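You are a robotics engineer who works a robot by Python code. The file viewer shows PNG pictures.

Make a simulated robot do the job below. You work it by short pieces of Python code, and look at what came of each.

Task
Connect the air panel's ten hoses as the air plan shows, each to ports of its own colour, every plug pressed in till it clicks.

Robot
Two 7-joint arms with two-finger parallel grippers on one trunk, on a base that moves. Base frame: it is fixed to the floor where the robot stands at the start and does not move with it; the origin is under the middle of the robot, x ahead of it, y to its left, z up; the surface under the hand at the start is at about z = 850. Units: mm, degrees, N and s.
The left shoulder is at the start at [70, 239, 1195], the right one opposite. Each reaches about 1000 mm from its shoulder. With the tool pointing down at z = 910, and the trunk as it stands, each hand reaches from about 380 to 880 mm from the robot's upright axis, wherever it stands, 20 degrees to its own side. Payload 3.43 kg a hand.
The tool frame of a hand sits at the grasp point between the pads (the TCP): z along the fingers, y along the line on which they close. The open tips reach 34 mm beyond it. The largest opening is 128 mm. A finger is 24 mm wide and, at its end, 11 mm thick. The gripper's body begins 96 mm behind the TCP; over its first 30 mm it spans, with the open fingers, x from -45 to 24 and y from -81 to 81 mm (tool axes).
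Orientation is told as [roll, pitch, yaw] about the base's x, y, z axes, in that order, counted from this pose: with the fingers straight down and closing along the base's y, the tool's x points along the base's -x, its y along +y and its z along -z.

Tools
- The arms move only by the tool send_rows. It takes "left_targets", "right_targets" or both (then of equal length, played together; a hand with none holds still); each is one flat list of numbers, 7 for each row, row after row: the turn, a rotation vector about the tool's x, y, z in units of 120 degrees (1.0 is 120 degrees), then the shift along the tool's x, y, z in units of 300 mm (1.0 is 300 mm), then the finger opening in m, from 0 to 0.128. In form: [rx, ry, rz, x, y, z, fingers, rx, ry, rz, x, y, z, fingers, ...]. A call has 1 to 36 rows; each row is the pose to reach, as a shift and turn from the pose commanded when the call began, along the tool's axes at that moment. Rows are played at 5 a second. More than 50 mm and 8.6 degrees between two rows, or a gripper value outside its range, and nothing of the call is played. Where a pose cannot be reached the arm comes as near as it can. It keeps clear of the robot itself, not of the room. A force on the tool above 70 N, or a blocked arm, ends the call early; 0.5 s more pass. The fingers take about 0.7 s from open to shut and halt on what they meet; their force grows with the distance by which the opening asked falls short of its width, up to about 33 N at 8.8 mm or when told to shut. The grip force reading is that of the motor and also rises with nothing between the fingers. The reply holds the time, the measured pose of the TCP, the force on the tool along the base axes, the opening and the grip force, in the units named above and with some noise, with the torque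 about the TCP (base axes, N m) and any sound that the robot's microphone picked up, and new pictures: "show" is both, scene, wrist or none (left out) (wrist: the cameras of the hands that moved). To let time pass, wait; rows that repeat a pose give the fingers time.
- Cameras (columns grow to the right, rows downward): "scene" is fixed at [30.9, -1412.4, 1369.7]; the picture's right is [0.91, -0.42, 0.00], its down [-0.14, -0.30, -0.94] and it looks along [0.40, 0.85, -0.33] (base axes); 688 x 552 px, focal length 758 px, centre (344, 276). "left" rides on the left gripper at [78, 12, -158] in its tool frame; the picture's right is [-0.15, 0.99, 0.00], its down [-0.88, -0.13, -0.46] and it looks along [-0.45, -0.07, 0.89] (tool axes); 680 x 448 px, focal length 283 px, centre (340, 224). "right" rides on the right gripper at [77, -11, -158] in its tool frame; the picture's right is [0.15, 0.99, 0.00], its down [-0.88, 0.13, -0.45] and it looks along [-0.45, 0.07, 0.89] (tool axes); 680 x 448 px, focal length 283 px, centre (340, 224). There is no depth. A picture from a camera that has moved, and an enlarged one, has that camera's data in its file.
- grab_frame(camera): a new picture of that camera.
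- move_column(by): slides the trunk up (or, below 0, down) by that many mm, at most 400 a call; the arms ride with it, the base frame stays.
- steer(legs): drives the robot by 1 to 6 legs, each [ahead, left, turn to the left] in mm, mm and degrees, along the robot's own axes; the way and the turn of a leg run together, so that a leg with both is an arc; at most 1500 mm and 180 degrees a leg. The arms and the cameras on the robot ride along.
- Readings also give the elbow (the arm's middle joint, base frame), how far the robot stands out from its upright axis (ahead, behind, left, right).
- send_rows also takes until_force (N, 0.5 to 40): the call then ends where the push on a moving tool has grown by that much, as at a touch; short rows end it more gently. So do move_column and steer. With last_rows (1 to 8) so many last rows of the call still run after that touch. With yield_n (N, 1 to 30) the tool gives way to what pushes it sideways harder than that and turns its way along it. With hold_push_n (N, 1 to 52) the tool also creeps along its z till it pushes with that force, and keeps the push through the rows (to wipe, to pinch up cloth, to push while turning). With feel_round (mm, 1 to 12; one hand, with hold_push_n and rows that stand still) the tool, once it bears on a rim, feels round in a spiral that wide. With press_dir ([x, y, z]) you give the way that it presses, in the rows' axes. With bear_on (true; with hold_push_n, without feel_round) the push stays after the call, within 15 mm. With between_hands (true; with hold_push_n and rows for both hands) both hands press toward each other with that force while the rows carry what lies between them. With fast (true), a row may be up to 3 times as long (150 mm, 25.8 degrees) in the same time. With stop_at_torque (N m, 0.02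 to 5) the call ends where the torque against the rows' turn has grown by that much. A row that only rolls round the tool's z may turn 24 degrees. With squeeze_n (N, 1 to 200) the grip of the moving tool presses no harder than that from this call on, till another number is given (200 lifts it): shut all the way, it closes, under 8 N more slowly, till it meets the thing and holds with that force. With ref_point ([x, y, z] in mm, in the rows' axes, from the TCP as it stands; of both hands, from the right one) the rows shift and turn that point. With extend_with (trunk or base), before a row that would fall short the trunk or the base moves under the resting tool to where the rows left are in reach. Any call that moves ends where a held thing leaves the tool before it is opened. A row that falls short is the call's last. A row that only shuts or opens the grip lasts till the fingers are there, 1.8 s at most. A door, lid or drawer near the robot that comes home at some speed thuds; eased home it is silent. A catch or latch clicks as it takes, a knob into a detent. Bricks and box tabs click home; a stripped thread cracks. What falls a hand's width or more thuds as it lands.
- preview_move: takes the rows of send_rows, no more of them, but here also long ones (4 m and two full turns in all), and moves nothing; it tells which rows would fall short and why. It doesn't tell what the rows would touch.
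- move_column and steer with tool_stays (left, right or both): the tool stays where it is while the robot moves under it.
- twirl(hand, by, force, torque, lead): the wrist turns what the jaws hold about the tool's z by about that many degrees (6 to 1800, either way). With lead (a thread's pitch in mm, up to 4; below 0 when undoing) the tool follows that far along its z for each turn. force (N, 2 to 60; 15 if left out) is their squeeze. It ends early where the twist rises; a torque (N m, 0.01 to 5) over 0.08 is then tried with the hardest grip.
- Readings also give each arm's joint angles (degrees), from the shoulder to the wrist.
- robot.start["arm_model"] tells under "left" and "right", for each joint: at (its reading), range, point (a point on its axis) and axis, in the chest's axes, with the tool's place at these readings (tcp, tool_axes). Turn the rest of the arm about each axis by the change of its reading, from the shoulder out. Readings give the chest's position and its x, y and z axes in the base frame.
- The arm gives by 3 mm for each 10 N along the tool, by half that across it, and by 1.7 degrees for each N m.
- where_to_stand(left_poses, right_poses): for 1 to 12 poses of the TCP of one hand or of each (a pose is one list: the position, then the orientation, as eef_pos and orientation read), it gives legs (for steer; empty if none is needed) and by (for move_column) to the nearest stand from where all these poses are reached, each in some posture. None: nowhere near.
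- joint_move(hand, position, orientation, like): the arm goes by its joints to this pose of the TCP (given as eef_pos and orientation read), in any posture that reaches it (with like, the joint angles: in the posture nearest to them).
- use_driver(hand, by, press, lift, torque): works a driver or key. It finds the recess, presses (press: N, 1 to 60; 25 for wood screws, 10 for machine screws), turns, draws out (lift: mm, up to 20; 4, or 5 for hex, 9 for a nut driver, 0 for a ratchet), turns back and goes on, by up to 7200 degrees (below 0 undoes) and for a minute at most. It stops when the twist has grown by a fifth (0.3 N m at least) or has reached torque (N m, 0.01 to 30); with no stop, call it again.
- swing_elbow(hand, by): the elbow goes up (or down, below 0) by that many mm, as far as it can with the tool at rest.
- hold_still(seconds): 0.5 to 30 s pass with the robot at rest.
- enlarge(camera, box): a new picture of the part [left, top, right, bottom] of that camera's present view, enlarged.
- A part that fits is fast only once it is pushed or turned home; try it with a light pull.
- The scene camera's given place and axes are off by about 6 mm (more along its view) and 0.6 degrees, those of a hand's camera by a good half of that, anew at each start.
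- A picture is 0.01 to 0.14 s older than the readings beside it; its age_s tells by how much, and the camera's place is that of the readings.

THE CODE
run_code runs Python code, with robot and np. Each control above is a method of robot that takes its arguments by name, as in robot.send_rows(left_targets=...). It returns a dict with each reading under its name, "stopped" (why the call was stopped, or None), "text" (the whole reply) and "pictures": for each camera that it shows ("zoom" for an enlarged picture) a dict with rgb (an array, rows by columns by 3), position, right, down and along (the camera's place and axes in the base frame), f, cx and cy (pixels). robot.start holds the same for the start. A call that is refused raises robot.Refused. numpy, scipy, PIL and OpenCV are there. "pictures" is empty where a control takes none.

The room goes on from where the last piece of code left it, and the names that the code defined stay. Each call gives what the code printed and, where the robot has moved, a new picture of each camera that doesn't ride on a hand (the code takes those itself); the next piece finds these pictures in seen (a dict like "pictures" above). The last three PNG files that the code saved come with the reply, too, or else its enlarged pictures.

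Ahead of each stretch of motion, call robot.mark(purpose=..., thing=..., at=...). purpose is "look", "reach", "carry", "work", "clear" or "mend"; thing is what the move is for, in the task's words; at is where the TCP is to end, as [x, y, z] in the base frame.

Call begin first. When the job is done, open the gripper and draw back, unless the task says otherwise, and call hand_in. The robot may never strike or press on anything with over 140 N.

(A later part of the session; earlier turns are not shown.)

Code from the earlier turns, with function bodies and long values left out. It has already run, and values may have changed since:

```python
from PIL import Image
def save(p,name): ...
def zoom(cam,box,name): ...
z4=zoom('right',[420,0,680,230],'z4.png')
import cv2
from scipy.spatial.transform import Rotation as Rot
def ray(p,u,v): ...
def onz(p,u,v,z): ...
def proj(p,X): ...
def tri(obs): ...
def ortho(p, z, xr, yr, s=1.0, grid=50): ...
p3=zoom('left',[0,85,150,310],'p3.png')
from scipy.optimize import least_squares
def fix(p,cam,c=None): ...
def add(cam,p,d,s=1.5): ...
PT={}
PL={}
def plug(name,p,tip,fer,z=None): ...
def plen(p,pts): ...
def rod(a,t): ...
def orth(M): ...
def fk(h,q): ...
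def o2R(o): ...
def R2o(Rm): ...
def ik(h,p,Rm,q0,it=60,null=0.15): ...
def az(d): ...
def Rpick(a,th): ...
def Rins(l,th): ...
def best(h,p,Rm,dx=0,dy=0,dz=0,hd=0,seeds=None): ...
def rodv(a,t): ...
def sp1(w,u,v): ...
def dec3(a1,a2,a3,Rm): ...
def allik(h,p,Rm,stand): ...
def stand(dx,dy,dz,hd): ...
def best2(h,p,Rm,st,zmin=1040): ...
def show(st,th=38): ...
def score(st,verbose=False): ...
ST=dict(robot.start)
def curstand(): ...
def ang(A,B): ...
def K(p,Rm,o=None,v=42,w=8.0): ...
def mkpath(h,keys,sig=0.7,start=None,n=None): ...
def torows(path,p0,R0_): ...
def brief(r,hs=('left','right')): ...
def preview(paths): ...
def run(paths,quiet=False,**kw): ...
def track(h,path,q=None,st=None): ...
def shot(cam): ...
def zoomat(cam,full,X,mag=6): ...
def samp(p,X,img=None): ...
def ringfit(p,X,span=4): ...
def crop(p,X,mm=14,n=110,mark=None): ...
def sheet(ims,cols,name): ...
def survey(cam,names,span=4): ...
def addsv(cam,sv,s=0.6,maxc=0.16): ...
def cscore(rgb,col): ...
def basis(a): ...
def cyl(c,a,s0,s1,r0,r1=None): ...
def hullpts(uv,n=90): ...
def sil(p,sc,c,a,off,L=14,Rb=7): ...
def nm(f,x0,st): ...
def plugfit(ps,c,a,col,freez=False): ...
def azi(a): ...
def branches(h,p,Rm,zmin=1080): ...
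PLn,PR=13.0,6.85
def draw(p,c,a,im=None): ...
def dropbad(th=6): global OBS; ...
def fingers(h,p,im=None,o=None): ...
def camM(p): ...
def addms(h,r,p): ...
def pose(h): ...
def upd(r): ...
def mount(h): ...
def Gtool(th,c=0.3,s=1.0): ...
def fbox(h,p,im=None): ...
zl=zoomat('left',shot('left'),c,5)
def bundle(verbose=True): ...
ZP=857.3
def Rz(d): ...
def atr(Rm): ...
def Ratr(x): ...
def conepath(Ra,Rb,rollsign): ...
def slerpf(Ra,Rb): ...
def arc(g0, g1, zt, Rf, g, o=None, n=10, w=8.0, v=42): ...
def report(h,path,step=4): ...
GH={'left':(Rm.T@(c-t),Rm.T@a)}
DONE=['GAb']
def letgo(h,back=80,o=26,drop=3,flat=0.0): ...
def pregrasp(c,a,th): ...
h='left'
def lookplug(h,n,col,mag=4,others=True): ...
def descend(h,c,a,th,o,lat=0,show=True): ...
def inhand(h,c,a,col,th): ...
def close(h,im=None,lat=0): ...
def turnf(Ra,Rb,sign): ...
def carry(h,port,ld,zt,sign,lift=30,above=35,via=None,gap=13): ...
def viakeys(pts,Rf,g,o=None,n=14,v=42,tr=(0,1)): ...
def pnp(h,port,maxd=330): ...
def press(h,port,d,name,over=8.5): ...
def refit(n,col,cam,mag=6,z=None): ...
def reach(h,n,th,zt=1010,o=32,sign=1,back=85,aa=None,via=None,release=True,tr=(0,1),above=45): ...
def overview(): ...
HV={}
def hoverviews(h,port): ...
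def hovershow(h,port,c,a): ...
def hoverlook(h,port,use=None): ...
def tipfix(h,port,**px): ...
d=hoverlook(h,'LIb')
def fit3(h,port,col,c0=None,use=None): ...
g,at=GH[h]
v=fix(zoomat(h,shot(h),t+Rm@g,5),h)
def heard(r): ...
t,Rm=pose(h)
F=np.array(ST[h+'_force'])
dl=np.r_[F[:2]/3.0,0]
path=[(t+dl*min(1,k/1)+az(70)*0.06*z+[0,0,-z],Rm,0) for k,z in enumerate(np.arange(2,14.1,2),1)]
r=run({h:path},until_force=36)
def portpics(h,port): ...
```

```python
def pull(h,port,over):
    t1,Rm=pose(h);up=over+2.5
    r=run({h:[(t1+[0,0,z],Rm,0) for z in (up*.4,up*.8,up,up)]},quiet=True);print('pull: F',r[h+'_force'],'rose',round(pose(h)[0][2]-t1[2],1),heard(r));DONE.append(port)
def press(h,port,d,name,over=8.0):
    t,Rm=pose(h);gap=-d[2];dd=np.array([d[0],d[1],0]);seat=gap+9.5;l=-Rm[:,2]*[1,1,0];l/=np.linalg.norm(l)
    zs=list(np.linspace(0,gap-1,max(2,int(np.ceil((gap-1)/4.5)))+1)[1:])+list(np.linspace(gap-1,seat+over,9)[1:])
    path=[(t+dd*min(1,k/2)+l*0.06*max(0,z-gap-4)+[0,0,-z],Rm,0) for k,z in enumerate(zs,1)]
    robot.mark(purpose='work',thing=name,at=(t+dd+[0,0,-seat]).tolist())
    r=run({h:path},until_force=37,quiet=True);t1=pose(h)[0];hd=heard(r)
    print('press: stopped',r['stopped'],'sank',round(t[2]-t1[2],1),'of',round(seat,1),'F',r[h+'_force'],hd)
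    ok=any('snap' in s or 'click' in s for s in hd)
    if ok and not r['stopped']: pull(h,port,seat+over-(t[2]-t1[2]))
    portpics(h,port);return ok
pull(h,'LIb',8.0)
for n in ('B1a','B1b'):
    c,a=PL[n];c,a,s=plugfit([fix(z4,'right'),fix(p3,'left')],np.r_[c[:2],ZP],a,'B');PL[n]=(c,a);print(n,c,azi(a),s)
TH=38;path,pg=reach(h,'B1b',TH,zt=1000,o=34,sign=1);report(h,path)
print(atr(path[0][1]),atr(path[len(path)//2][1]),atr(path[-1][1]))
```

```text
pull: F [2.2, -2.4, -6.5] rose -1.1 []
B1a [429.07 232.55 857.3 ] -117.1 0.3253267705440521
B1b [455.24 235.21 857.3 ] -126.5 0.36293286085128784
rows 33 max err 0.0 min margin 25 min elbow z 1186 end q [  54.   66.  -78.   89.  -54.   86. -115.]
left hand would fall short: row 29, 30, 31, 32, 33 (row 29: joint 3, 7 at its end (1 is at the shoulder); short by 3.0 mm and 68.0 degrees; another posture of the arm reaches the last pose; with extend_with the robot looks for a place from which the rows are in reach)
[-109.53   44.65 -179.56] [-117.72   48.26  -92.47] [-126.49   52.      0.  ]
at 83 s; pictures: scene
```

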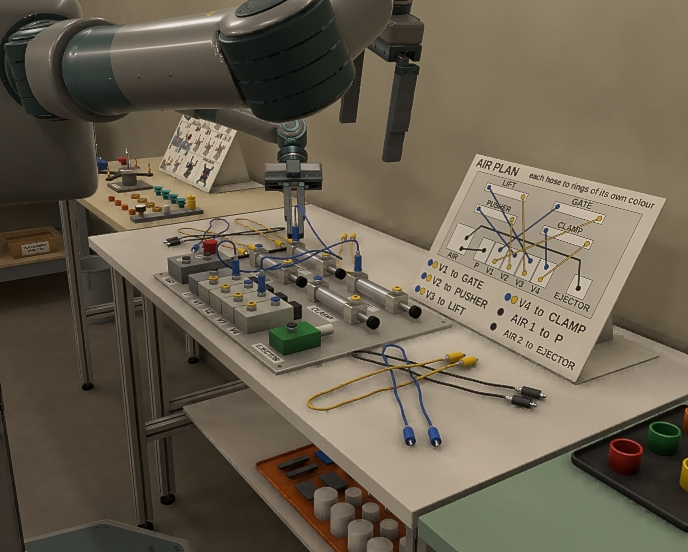

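```python
BUMP=np.zeros(3)
def conepath(Ra,Rb,rollsign):
    x0,x1=atr(Ra),atr(Rb);d=x1-x0;d[0]=(d[0]+180)%360-180;d[2]=(d[2]+180)%360-180
    if rollsign and d[2]*rollsign<-60:d[2]+=360*rollsign
    b=BUMP.copy();return lambda t:Ratr(x0+t*d+b*4*t*(1-t))
for b in ([0,-15,0],[0,-30,0],[-20,0,0],[-20,-15,0],[-35,0,0]):
    BUMP[:]=b;path,pg=reach(h,'B1b',TH,zt=1000,o=34,sign=1);print(b,len(path),preview({h:path+[(pg+[0,0,-3],path[-1][1],20)]})[:150])
BUMP[:]=0
for n in (8,14,20,24,27):
    path,pg=reach(h,'B1b',TH,zt=1000,o=34,sign=1);print(n,preview({h:path[:n]})[:200])
print(robot.preview_move(left_targets=torows(path[:10],*pose(h))).keys())
```

```text
[0, -15, 0] 33 left hand would fall short: row 29, 30, 31, 32, 33, 34 (row 29: joint 3, 7 at its end (1 is at the shoulder); short by 3.0 mm and 69.0 degrees; anothe
[0, -30, 0] 35 left hand would fall short: row 30, 31, 32, 33, 34, 35, 36 (row 30: joint 3, 7 at its end (1 is at the shoulder); short by 3.0 mm and 78.0 degrees; an
[-20, 0, 0] 33 left hand would fall short: row 29, 30, 31, 32, 33, 34 (row 29: joint 3, 7 at its end (1 is at the shoulder); short by 3.0 mm and 69.0 degrees; anothe
[-20, -15, 0] 34 left hand would fall short: row 29, 30, 31, 32, 33, 34, 35 (row 29: joint 3, 7 at its end (1 is at the shoulder); short by 3.0 mm and 81.0 degrees; an
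[-35, 0, 0] 34 left hand would fall short: row 29, 30, 31, 32, 33, 34, 35 (row 29: joint 3, 7 at its end (1 is at the shoulder); short by 4.0 mm and 79.0 degrees; an
8 every row is in reach
14 every row is in reach
20 every row is in reach
24 every row is in reach
27 every row is in reach
dict_keys(['stopped', 'text', 'every row is in reach', 'pictures'])
at 83 s; pictures: scene
```

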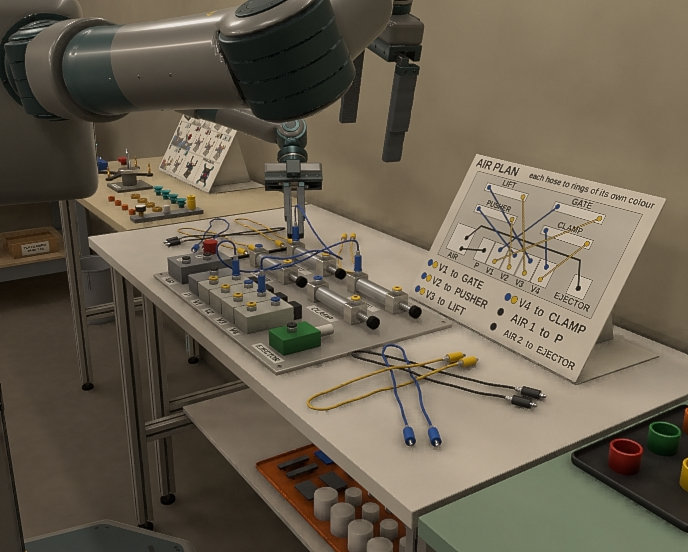

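```python
def torows(path,p0,R0_):
    rows=[];prev=np.zeros(3)
    for p,Rm,o in path:
        w=np.degrees(Rot.from_matrix(R0_.T@Rm).as_rotvec());n=np.linalg.norm(w)
        if n>1e-6:
            w2=w*(n-360)/n
            if np.linalg.norm(w2-prev)<np.linalg.norm(w-prev): w=w2
        prev=w;rows+=list(w/120)+list(R0_.T@(p-p0)/300)+[float(np.clip(o,0,128))/1000]
    return [float(x) for x in rows]
path,pg=reach(h,'B1b',TH,zt=1000,o=34,sign=1)
txt=preview({h:path+[(pg+[0,0,-3],path[-1][1],20)]});print(txt,len(path))
if txt.startswith('every'):
    robot.mark(purpose='reach',thing='plug of blue hose for PUSHER',at=pg.tolist())
    r=run({h:path});c,a=lookplug(h,'B1b','B');overview()
```

```text
every row is in reach 33
t 89.6 stopped: None
  left [471.7, 263.8, 912.6] [0.2, 52.5, 53.5] F [-0.5, -0.5, 0.7] T [-0.02, 0.0, 0.0] open 33.7 grip 0.0 q [45.3, 65.7, -65.7, 89.4, -57.2, 90.3, -112.0] elb [273.1, 506.5, 1163.2]
  | left joints allow a turn about the tool's z of: [60.0, -290.0]
B1b was [455.24 235.21 857.3 ] -126.5 now [456.73 235.57 857.3 ] -128.3 score 0.62
at 90 s; pictures: scene, pf.png, z1.png, z2.png
```

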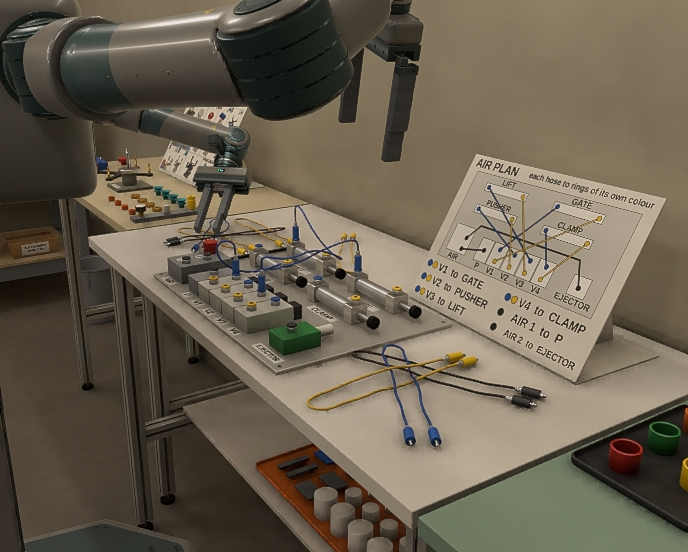

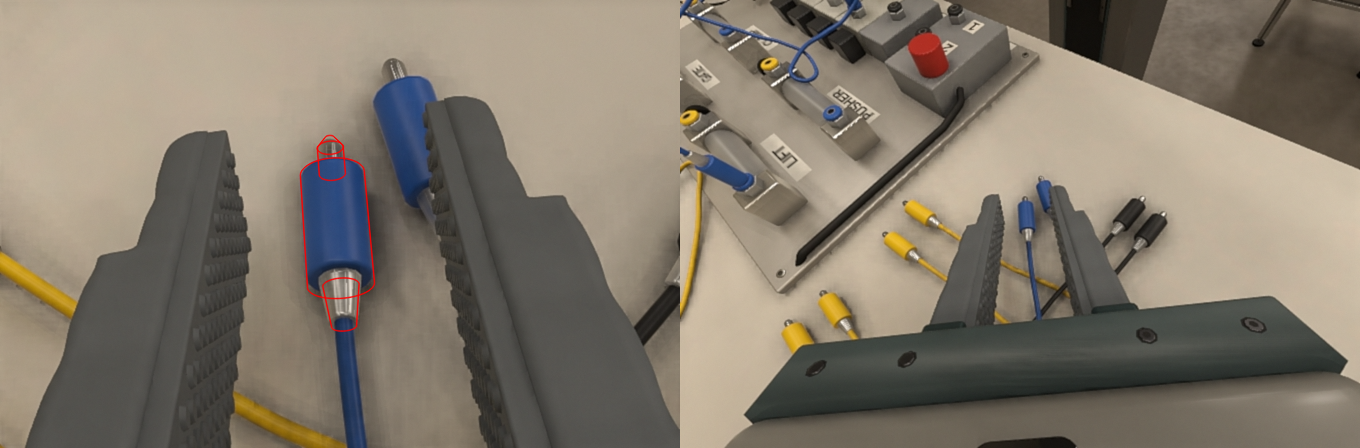

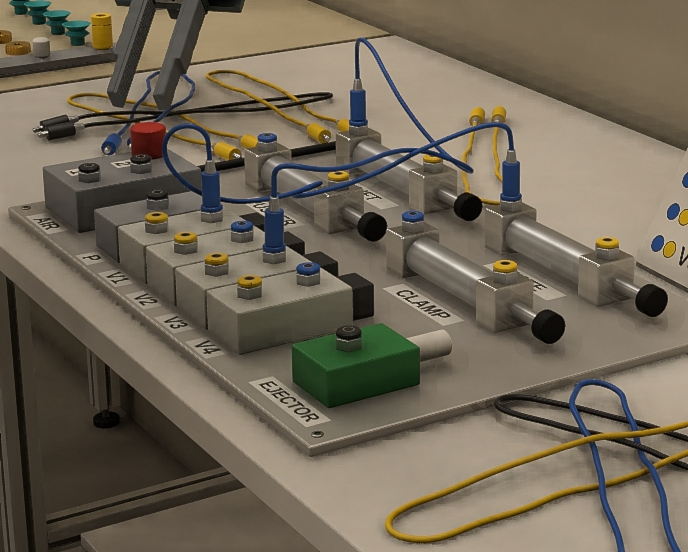

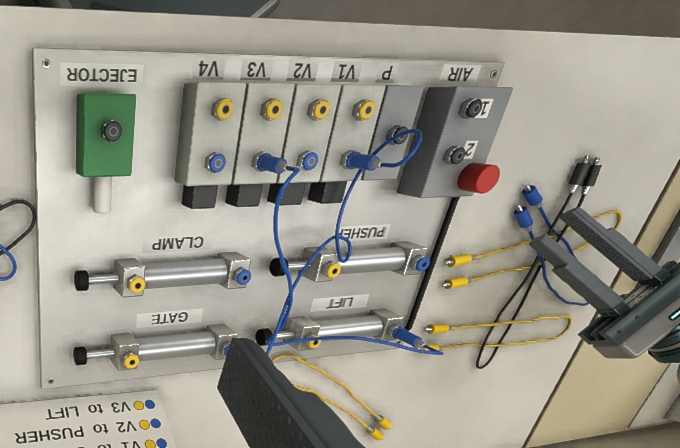

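```python
def multi(n,col,cams=('left','right','scene')):
    c,a=PL[n];vs=[fix(zoomat(cam,shot(cam),c,{'scene':14}.get(cam,6 if cam==h else 14)),cam) for cam in cams]
    c2,a2,s=plugfit(vs[:2],c,a,col,True);print(n,c2,a2,azi(a2),'elev',round(np.degrees(np.arcsin(a2[2])),1),round(s,2))
    sheet([draw(v,c2,a2)[(v['rgb'].shape[0]-448)//2:][:448,:680] for v in vs],2,'pf.png');return vs,c2,a2
vs,c2,a2=multi('B1b','B')
```

```text
B1b [456.93 236.15 859.02] [-0.6  -0.79 -0.1 ] -127.2 elev -5.9 0.66
at 90 s; pictures: pf.png
```

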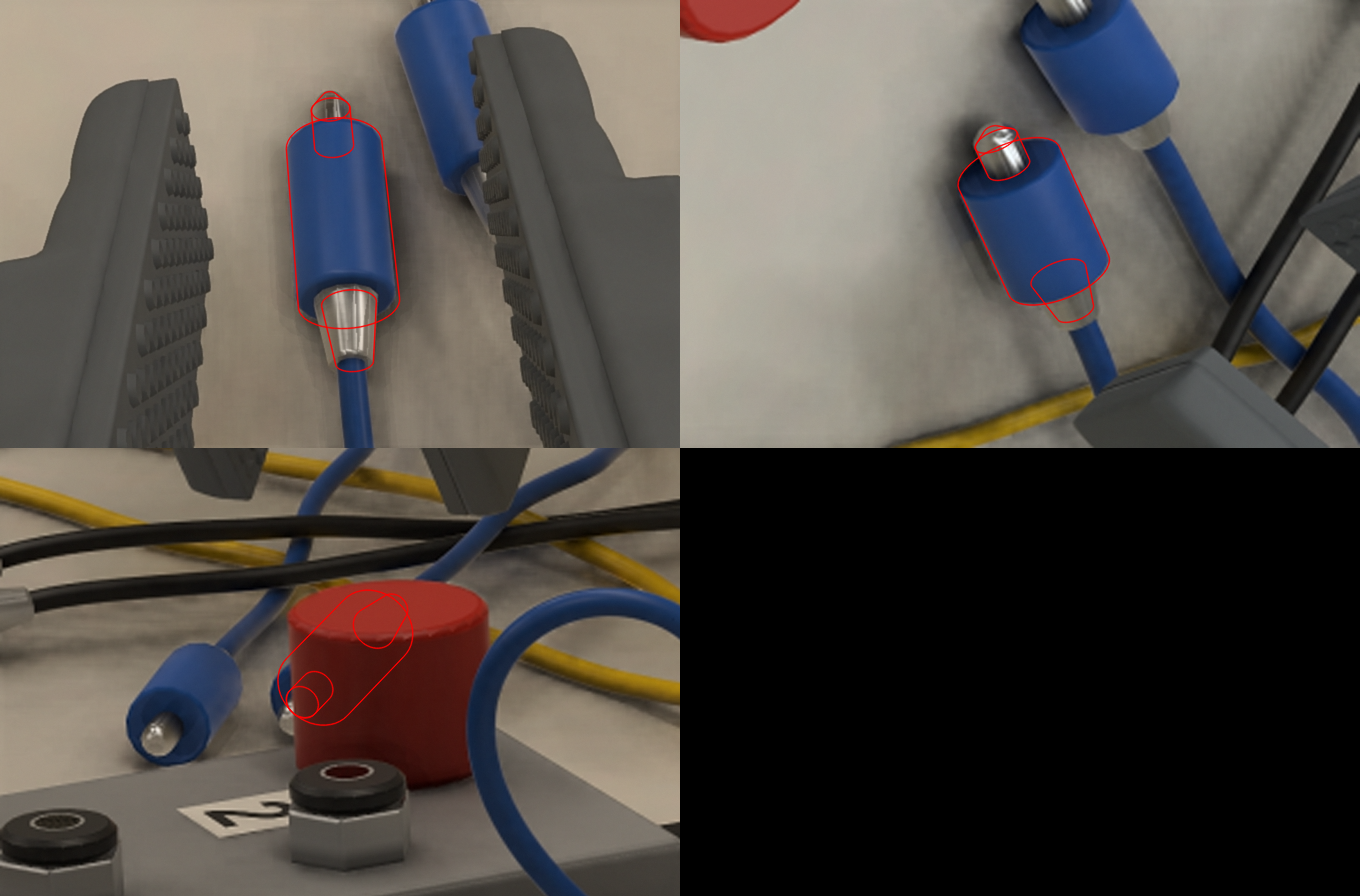

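```python
def tiltfit(v,c,a,col,zt):
    sc=cscore(v['rgb'],col)
    def mk(x):
        e=np.radians(x[3]);return np.array([x[0],x[1],zt+PR*np.cos(e)+PLn*max(0,-np.sin(e))]),az(x[2])*np.cos(e)+[0,0,np.sin(e)]
    x=[c[0],c[1],azi(a),-1]
    for off in (3,1.2,0.5): s=nm(lambda x:-sil(v,sc,*mk(x),off),x,np.array([1,1,3,4])*max(off,1)/2);x=s.x
    return (*mk(x),x[3],-s.fun)
print('flat check',tiltfit(fix(zl,'left'),PT['B3ac'],az(-95),'B',850.4)[2:])
print('this one',tiltfit(vs[0],c2,a2,'B',850.4))
c=np.r_[c2[:2],ZP];a=az(-127.5)
descend(h,c-a*13,a,TH,19,lat=-1.3)
t,Rm=pose(h);r=run({h:[(t+a*s+[0,0,0.3],Rm,19) for s in (4,9,13)]},quiet=True);print(r[h+'_force'])
def inhand(h,c,a,col,th,tilt=False):
    t,Rm=pose(h);zt=(t+Rm@[-12,0,34])[2]-0.1;v=fix(zoomat(h,shot(h),c,5),h)
    c3,a3,el,s3=tiltfit(v,c,a,col,zt);c2,a2,s=plugfit([v],np.r_[c[:2],zt+PR],a,col);print('tilt fit',round(el,1),round(s3,2),'flat score',round(s,2))
    if tilt: c2,a2=c3,a3
    g=Rm.T@(c2-t);at=Rm.T@a2;print('in tool',g,at);g[1]=0;at[1]=0;at/=np.linalg.norm(at)
    GH[h]=(g,at);return draw(v,c2,a2)
im=inhand(h,c,a,'B',TH,True);Image.fromarray(im).save('pf.png')
```

```text
flat check (np.float64(4.417312485580343e-05), np.float64(0.6581506729125977))
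this one (array([456.74, 235.53, 857.25]), array([-0.62, -0.79, -0.  ]), np.float64(-0.011070020078672044), np.float64(0.6007646918296814))
down: stopped [-1.37 -1.   -1.32] F [-0.7, -0.5, -0.2] C1 z 849.4
[-0.2, -0.1, -0.1]
tilt fit 17.1 0.54 flat score 0.67
in tool [-3.94  2.14 33.83] [0.82 0.02 0.57]
at 94 s; pictures: scene, pf.png
```

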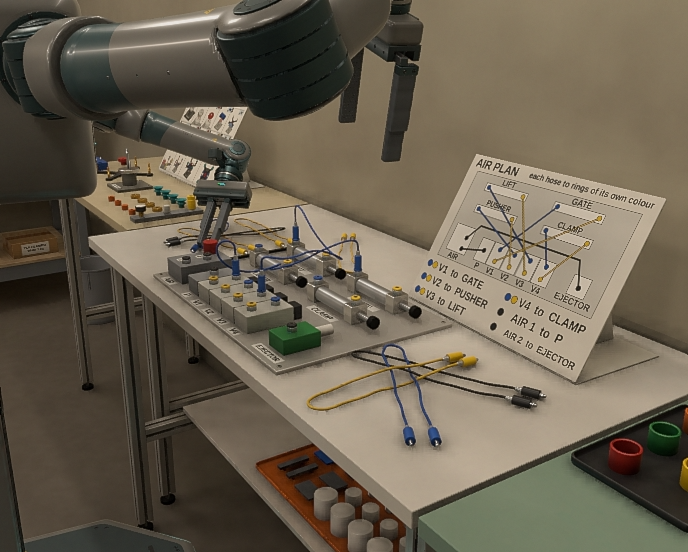

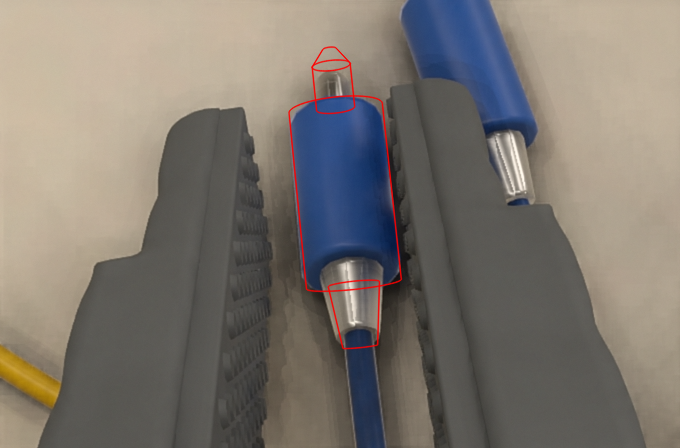

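```python
def pointfit(h,v,c,a,tip,fer):
    t,Rm=pose(h);zt=(t+Rm@[-12,0,34])[2]-0.1
    def mk(x):
        e=np.radians(x[3]);return np.array([x[0],x[1],zt+PR*np.cos(e)+PLn*abs(np.sin(e))]),az(x[2])*np.cos(e)+[0,0,np.sin(e)]
    s=least_squares(lambda x:np.r_[proj(v,mk(x)[0]+mk(x)[1]*19.3)-tip,proj(v,mk(x)[0]-mk(x)[1]*22.3)-fer],[c[0],c[1],azi(a),-5]);c2,a2=mk(s.x)
    g=Rm.T@(c2-t);at=Rm.T@a2;print('elev',round(s.x[3],1),'in tool',g,at);return c2,a2,g,at
v=fix(zoomat(h,shot(h),c,5),h);c2,a2,g,at=pointfit(h,v,c,a,(333,87),(358,335))
t,Rm=pose(h);fw=(g-Gtool(TH))@(Rm.T@a);print('ahead by',fw)
r=run({h:[(t+a*(fw+1)+Rm[:,1]*1.0,Rm,19),(t+a*(fw+1)+Rm[:,1]*1.5,Rm,0),(t+a*(fw+1)+Rm[:,1]*1.5,Rm,0)]},quiet=True);print(r[h+'_opening'],r[h+'_force'])
g=g-(Rm.T@a)*(fw+1);g[1]=0;at[1]=0;at/=np.linalg.norm(at);GH[h]=(g,at);print(GH[h])
t,Rm=pose(h);v=fix(zoomat(h,shot(h),t+Rm@g,5),h);Image.fromarray(draw(v,t+Rm@g,Rm@at)).save('pf.png')
```

```text
elev -4.0 in tool [-3.41  2.07 32.59] [0.56 0.01 0.83]
ahead by 3.1907551444535374
12.6 [0.1, -0.8, 2.5]
(array([-6.  ,  0.  , 29.29]), array([0.56, 0.  , 0.83]))
at 95 s; pictures: scene, pf.png
```

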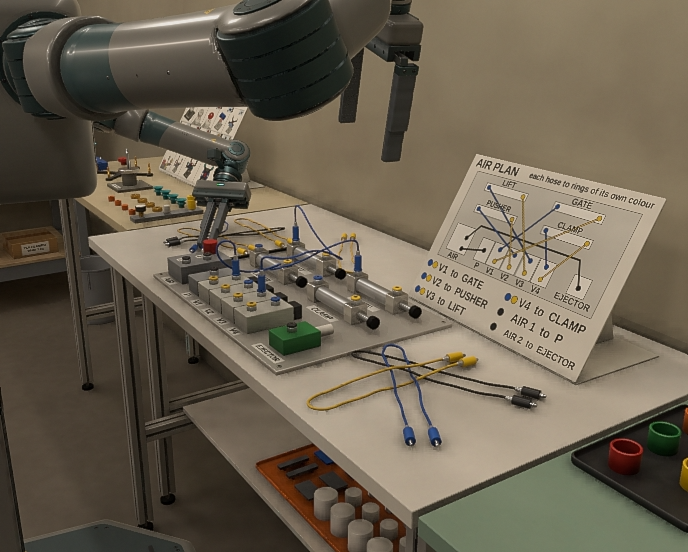

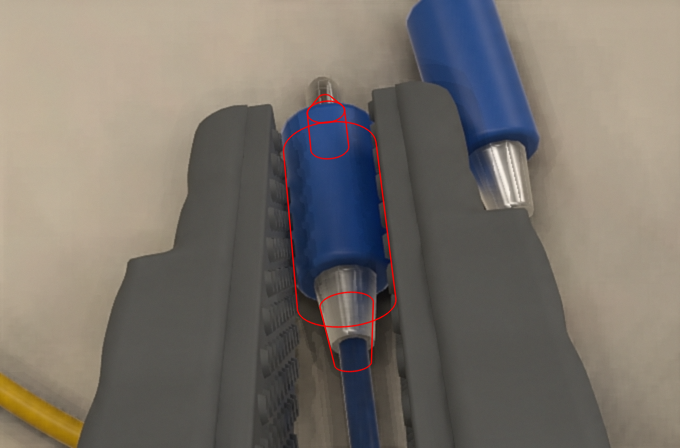

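```python
c2,a2,g,at=pointfit(h,v,c,a,(322,96),(353,343));g[1]=0;at[1]=0;at/=np.linalg.norm(at);GH[h]=(g,at)
t,Rm=pose(h);g0=t+Rm@g
top=np.array([520,392,1335.])
keys=[K(t+[0,0,35],Rm,0,v=22)]+viakeys([g0+[0,0,35],[485,290,1040],[512,370,1190],top],lambda t:Rm,g,v=32)
path=mkpath(h,keys);report(h,path)
robot.mark(purpose='carry',thing='blue hose, drawn out of the heap',at=path[-1][0].tolist())
r=run({h:path})
zoom('scene',[130,0,430,270],'z1.png');zoom('right',[500,60,680,240],'z2.png');save(shot('left'),'l.png')
```

```text
elev -4.3 in tool [-3.99 -0.03 31.73] [ 0.55 -0.02  0.83]
rows 19 max err 153.1 min margin 1 min elbow z 1154 end q [ 135.   54. -145.   52.  -20.  114. -123.]
left hand would fall short: row 15, 16, 17, 18, 19 (row 15: joint 3, 6 at its end (1 is at the shoulder); short by 22.0 mm and 0.0 degrees; the last pose is in reach with the trunk moved by 100.0 mm; with extend_with the robot looks for a place from which the rows are in reach)
t 99.7 stopped: None
  left [524.2, 393.8, 1258.7] [-0.4, 51.6, 52.4] F [0.9, -0.5, -0.1] T [0.04, 0.0, 0.02] open 12.6 grip 33.4 q [134.2, 61.3, -146.1, 70.0, -24.6, 114.9, -123.3] elb [299.4, 494.7, 1435.6]
  | left hand out of reach, approached as far as the arm can: row 15 (row 15: joint 3, 6 at its end (1 is at the shoulder); short by 19.0 mm and 0.0 degrees) | left joints allow a turn about the tool's z of: [50.0, -290.0]
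at 100 s; pictures: scene, z1.png, z2.png, l.png
```

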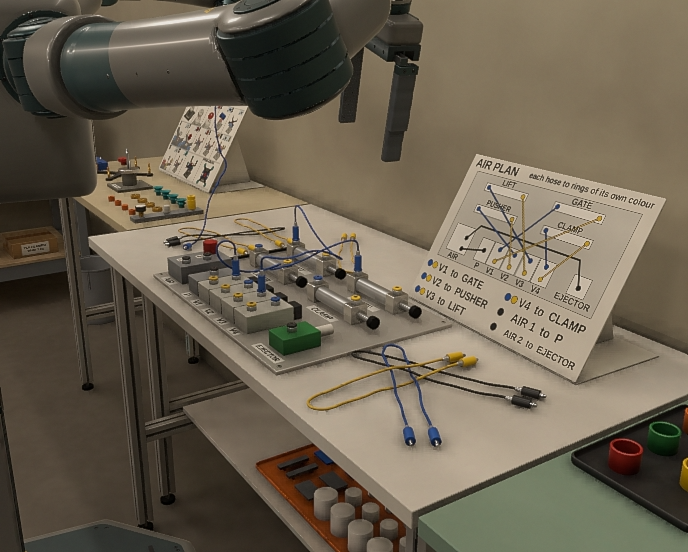

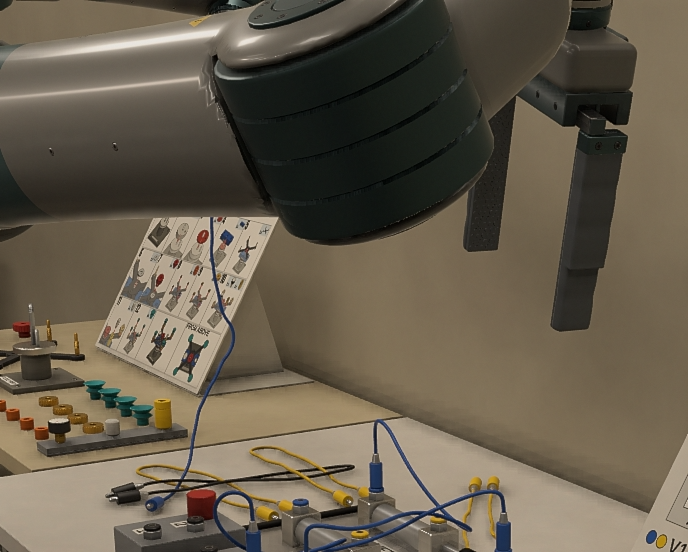

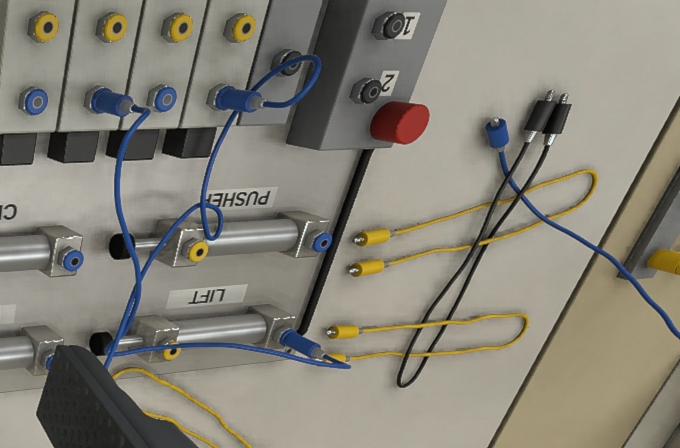

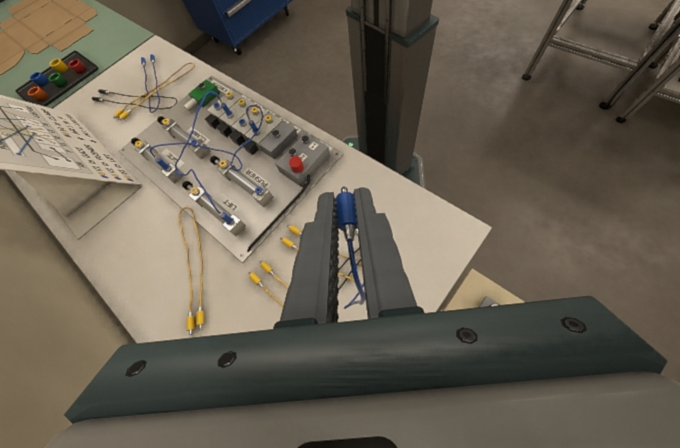

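```python
def go(h,path,**kw):
    txt=preview({h:path})
    if not txt.startswith('every'): print('NOT RUN:',txt);return None
    return run({h:path},**kw)
t,Rm=pose(h);g=GH[h][0];g0=t+Rm@g;print(g0)
for A,T in ((-100,52),(-85,52),(-70,52),(-85,65),(-70,65),(-55,60)):
    R1_=Ratr([A,T,0]);g1=np.array([545,425,1365.])
    path=mkpath(h,viakeys([g0,(g0+g1)/2+[0,0,-10],g1],slerpf(Rm,R1_),g,v=20));b=best2(h,path[-1][0],R1_,curstand())
    print(A,T,len(path),None if b is None else (round(b[0]),np.round(b[1])),preview({h:path})[:120])
```

```text
[ 513.37  376.27 1235.33]
-100 52 10 None left hand would fall short: row 2, 3, 4, 5, 6, 7, 8, 9, 10 (row 2: joint 3, 6 at its end (1 is at the shoulder); short b
-85 52 10 (12, array([ -18.,  126.,   -4.,   63.,    1.,  103., -104.])) every row is in reach
-70 52 10 (27, array([ -1., 119.,  -5.,  75.,  -9.,  88., -86.])) every row is in reach
-85 65 10 (9, array([-23., 115.,  12.,  60.,   0., 106., -96.])) every row is in reach
-70 65 10 (27, array([  1., 114.,  -9.,  74.,   1.,  88., -90.])) every row is in reach
-55 60 12 (40, array([ 31., 104., -16.,  87., -26.,  75., -61.])) every row is in reach
at 100 s; pictures: scene
```

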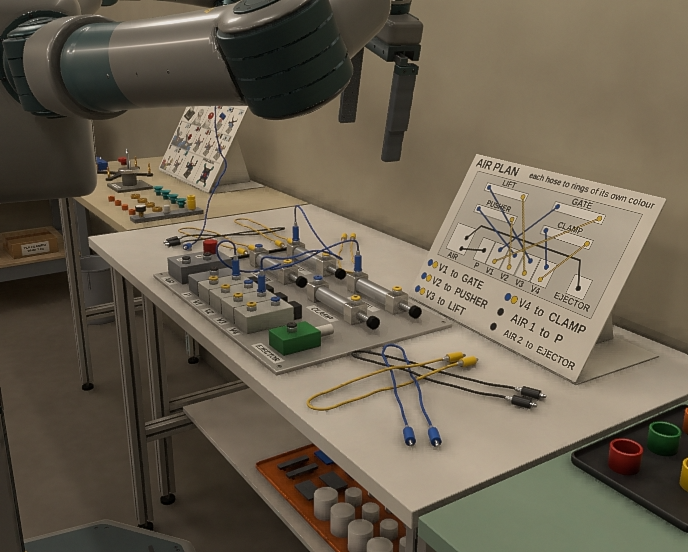

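```python
R1_=Ratr([-68,55,0]);g1=np.array([560,410,1345.])
path=mkpath(h,viakeys([g0,(g0+g1)/2+[0,0,-5],g1],slerpf(Rm,R1_),g,v=14))
th=np.degrees(np.arctan2(*GH[h][1][[0,2]]));Ri=Rins(az(60),th);hov=PT['PUb']+[0,0,36]
p2=mkpath(h,viakeys([g1,[555,330,1180],[535,160,1040],hov+[0,0,35]],slerpf(R1_,Ri),g)+[K(hov-Ri@g,Ri,0,v=20)],start=(path[-1][0],R1_,0))
print(preview({h:path+p2}))
robot.mark(purpose='carry',thing='blue hose, drawn out of the heap',at=path[-1][0].tolist())
r=go(h,path)
zoom('scene',[130,60,380,280],'z1.png');zoom('right',[500,60,680,240],'z2.png');
```

```text
every row is in reach
t 102.3 stopped: None
  left [549.3, 434.1, 1366.0] [0.1, 55.2, 112.5] F [-0.1, 0.0, 0.8] T [0.01, 0.02, 0.03] open 12.6 grip 32.8 q [146.1, 83.9, -119.7, 80.0, -37.7, 92.2, -58.7] elb [176.9, 550.0, 1351.2]
  | left joints allow a turn about the tool's z of: [110.0, -230.0]
at 102 s; pictures: scene, z1.png, z2.png
```

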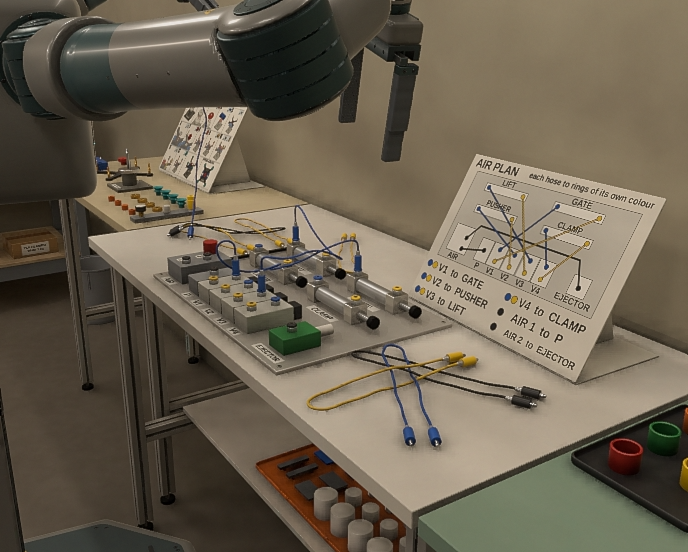

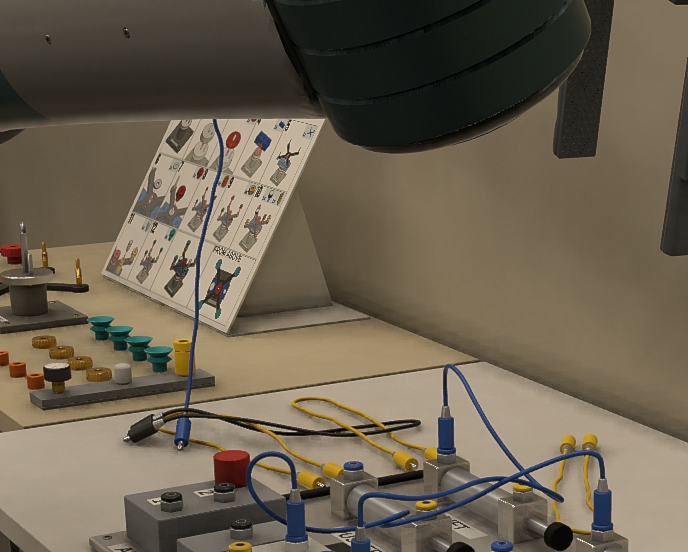

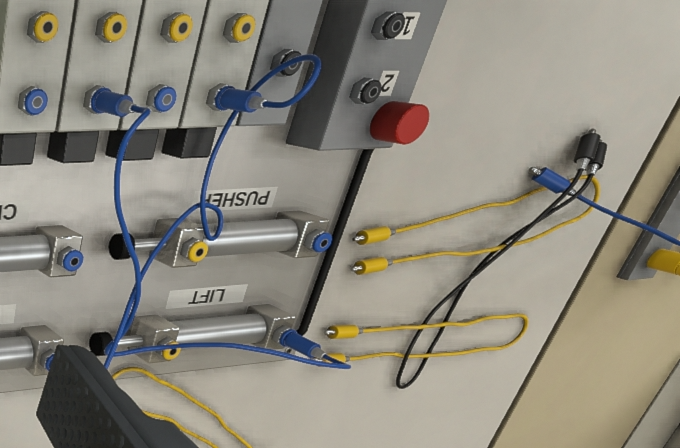

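```python
za=fix(zoom('scene',[160,205,230,261],'z1.png'),'scene');zb=fix(zoom('right',[600,100,680,153],'z2.png'),'right')
```

```text
at 102 s; pictures: z1.png, z2.png
```

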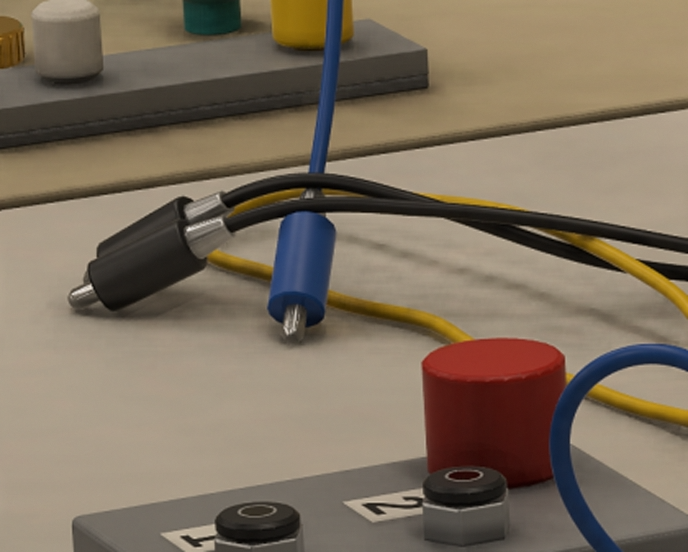

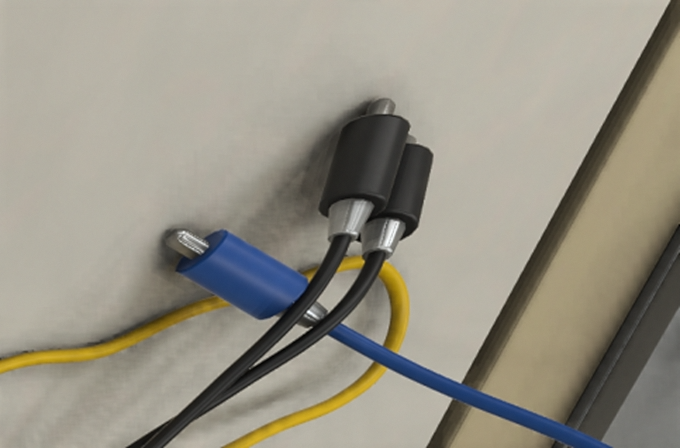

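```python
X,e=tri([(za,291,335),(zb,175,238)]);print('tip',X,e);print('fer',tri([(za,316,180),(zb,327,323)]))
t,Rm=pose(h);g0=t+Rm@g
path=mkpath(h,[K(np.array([585,365,1392.])-Rm@g,Rm,0,v=9)])
robot.mark(purpose='carry',thing='blue hose, drawn out of the heap',at=path[-1][0].tolist())
r=go(h,path)
za=fix(zoom('scene',[150,170,280,274],'z1.png'),'scene');zb=fix(zoom('right',[540,90,680,200],'z2.png'),'right')
```

```text
tip [440.04 329.43 849.45] [1.0, 1.0]
fer (array([455.08, 357.66, 880.02]), [0.8, 0.8])
t 104.8 stopped: None
  left [574.4, 387.0, 1412.6] [0.0, 55.0, 112.2] F [-0.5, -0.4, -0.4] T [0.02, -0.01, 0.0] open 12.6 grip 33.4 q [145.0, 77.9, -117.1, 80.5, -35.2, 88.7, -53.7] elb [201.7, 538.5, 1387.1]
  | left joints allow a turn about the tool's z of: [120.0, -230.0]
at 106 s; pictures: scene, z1.png, z2.png
```

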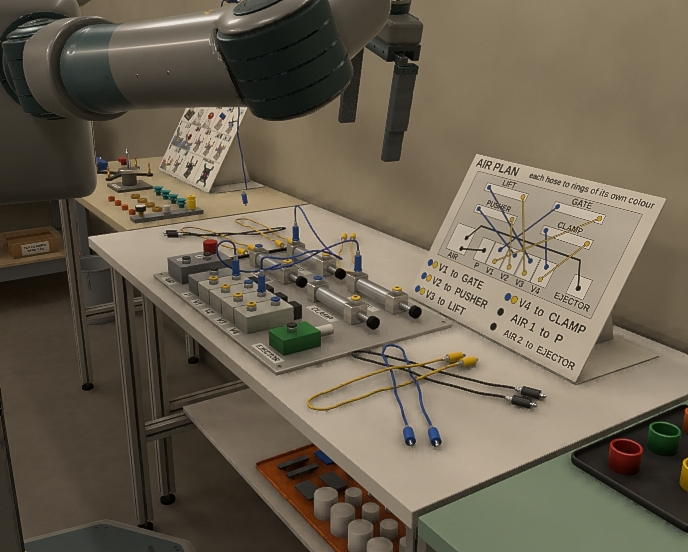

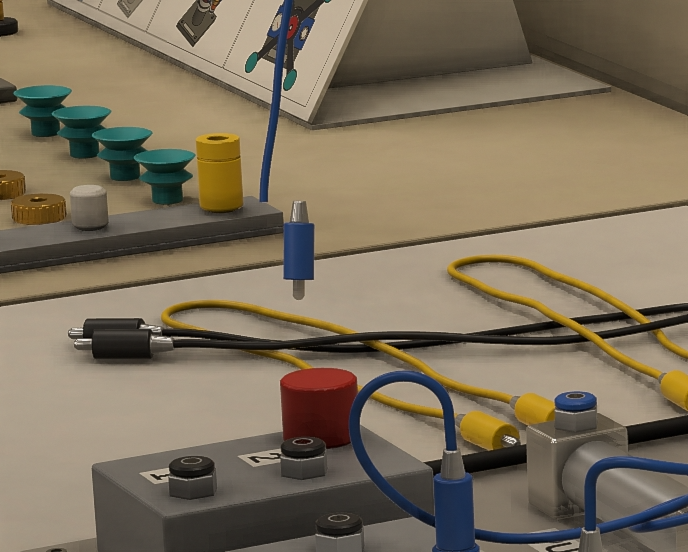

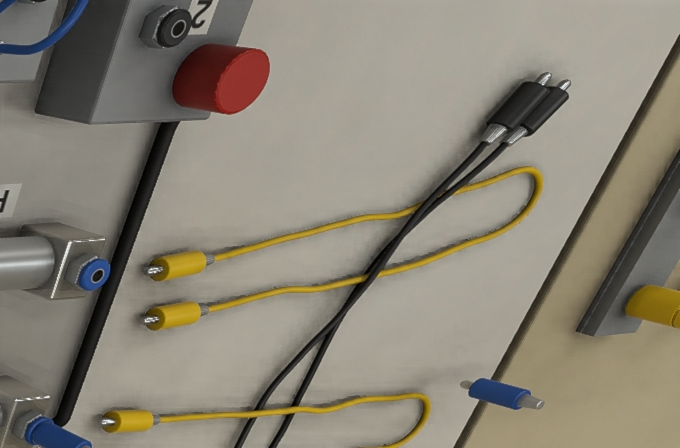

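```python
def blob(p,col,box,minfrac=0.5):
    sc=cscore(p['rgb'],col);m=np.zeros_like(sc);l,t_,r_,b=box;m[t_:b,l:r_]=1;s=cv2.GaussianBlur(sc*m,(0,0),5);v_,u_=np.unravel_index(np.argmax(s),s.shape);return u_+.5,v_+.5,float(s.max())
def hang(col):
    a_=fix(robot.enlarge(camera='scene',box=[190,160,290,240])['pictures']['zoom'],'scene');b_=fix(robot.enlarge(camera='right',box=[560,130,680,230])['pictures']['zoom'],'right')
    u1=blob(a_,col,(0,0,688,400));u2=blob(b_,col,(150,0,680,448));return tri([(a_,*u1[:2]),(b_,*u2[:2])]),a_,b_
for i in range(6):
    upd(robot.hold_still(seconds=0.5));o,a_,b_=hang('B');print(ST['time'],o)
save(a_,'z1.png');save(b_,'z2.png')
```

```text
109.4 (array([560.14, 288.88, 948.63]), [10.5, 10.5])
111.2 (array([552.71, 294.54, 941.44]), [10.5, 10.5])
113.0 (array([553.35, 305.67, 937.48]), [9.2, 9.2])
114.8 (array([538.74, 300.46, 932.69]), [9.8, 9.8])
116.7 (array([534.65, 299.83, 930.93]), [10.1, 10.1])
118.5 (array([537.07, 318.46, 923.61]), [8.2, 8.2])
at 120 s; pictures: scene, z1.png, z2.png
```

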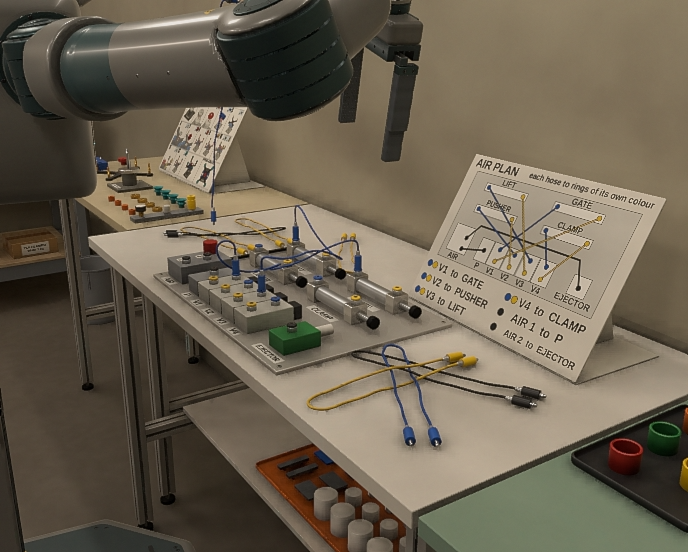

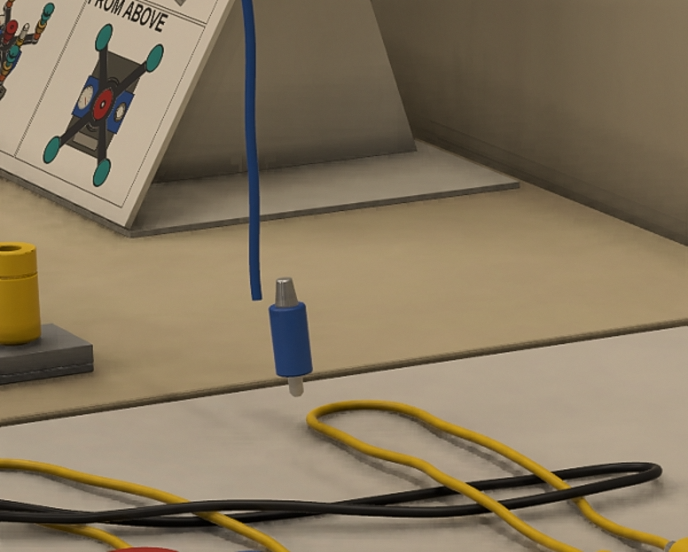

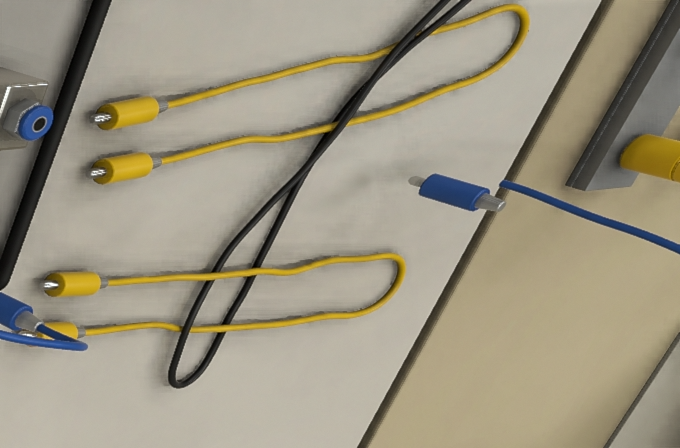

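```python
t,Rm=pose(h);g,at=GH[h];g0=t+Rm@g;th=np.degrees(np.arctan2(at[0],at[2]));print(g0,th)
Ri=Rins(az(72),th);hov=PT['PUb']+[0,0,36];ga=np.array([562,385,1378.]);gb=np.array([560,385,1335.])
keys=[K(ga-Rm@g,Rm,0,v=7),K(gb-Rm@g,Rm,0,v=5)]+viakeys([gb,[550,320,1265],[538,205,1190],[525,100,1085],hov+[0,0,35]],slerpf(Rm,Ri),g,v=34)+[K(hov-Ri@g,Ri,0,v=20)]
path=mkpath(h,keys);print(len(path),ang(Rm,Ri))
robot.mark(purpose='carry',thing='blue hose plug to PUSHER blue port',at=path[-1][0].tolist())
r=go(h,path)
if r: d=hoverlook(h,'PUb');overview()
```

```text
[ 585.01  365.74 1391.13] 33.66719460362822
37 151.4493196058926
t 130.1 stopped: None
  left [524.9, 73.3, 964.1] [-0.1, -33.3, -108.3] F [0.0, -0.9, -0.8] T [0.02, 0.0, 0.0] open 12.6 grip 32.8 q [98.6, 51.9, -125.6, 115.9, -63.6, 41.9, 114.1] elb [406.5, 448.8, 1325.8]
  | left joints allow a turn about the tool's z of: [290.0, -70.0]
 ring left 0.009 [ 0.26 -1.61  1.72] ok
 ring scene 0.076 [-0.06 -0.01 -0.09] ok
 ring right 0.012 [0.28 0.26 0.37] ok
 depth scene -0.5 score 0.76 0.4
 depth right -0.25 score 0.68 0.1
lambda -0.5 port - tip [  1.78  -1.23 -11.77] axis [-0.    0.01 -1.  ]
at 130 s; pictures: scene, pf.png, z1.png, z2.png
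```

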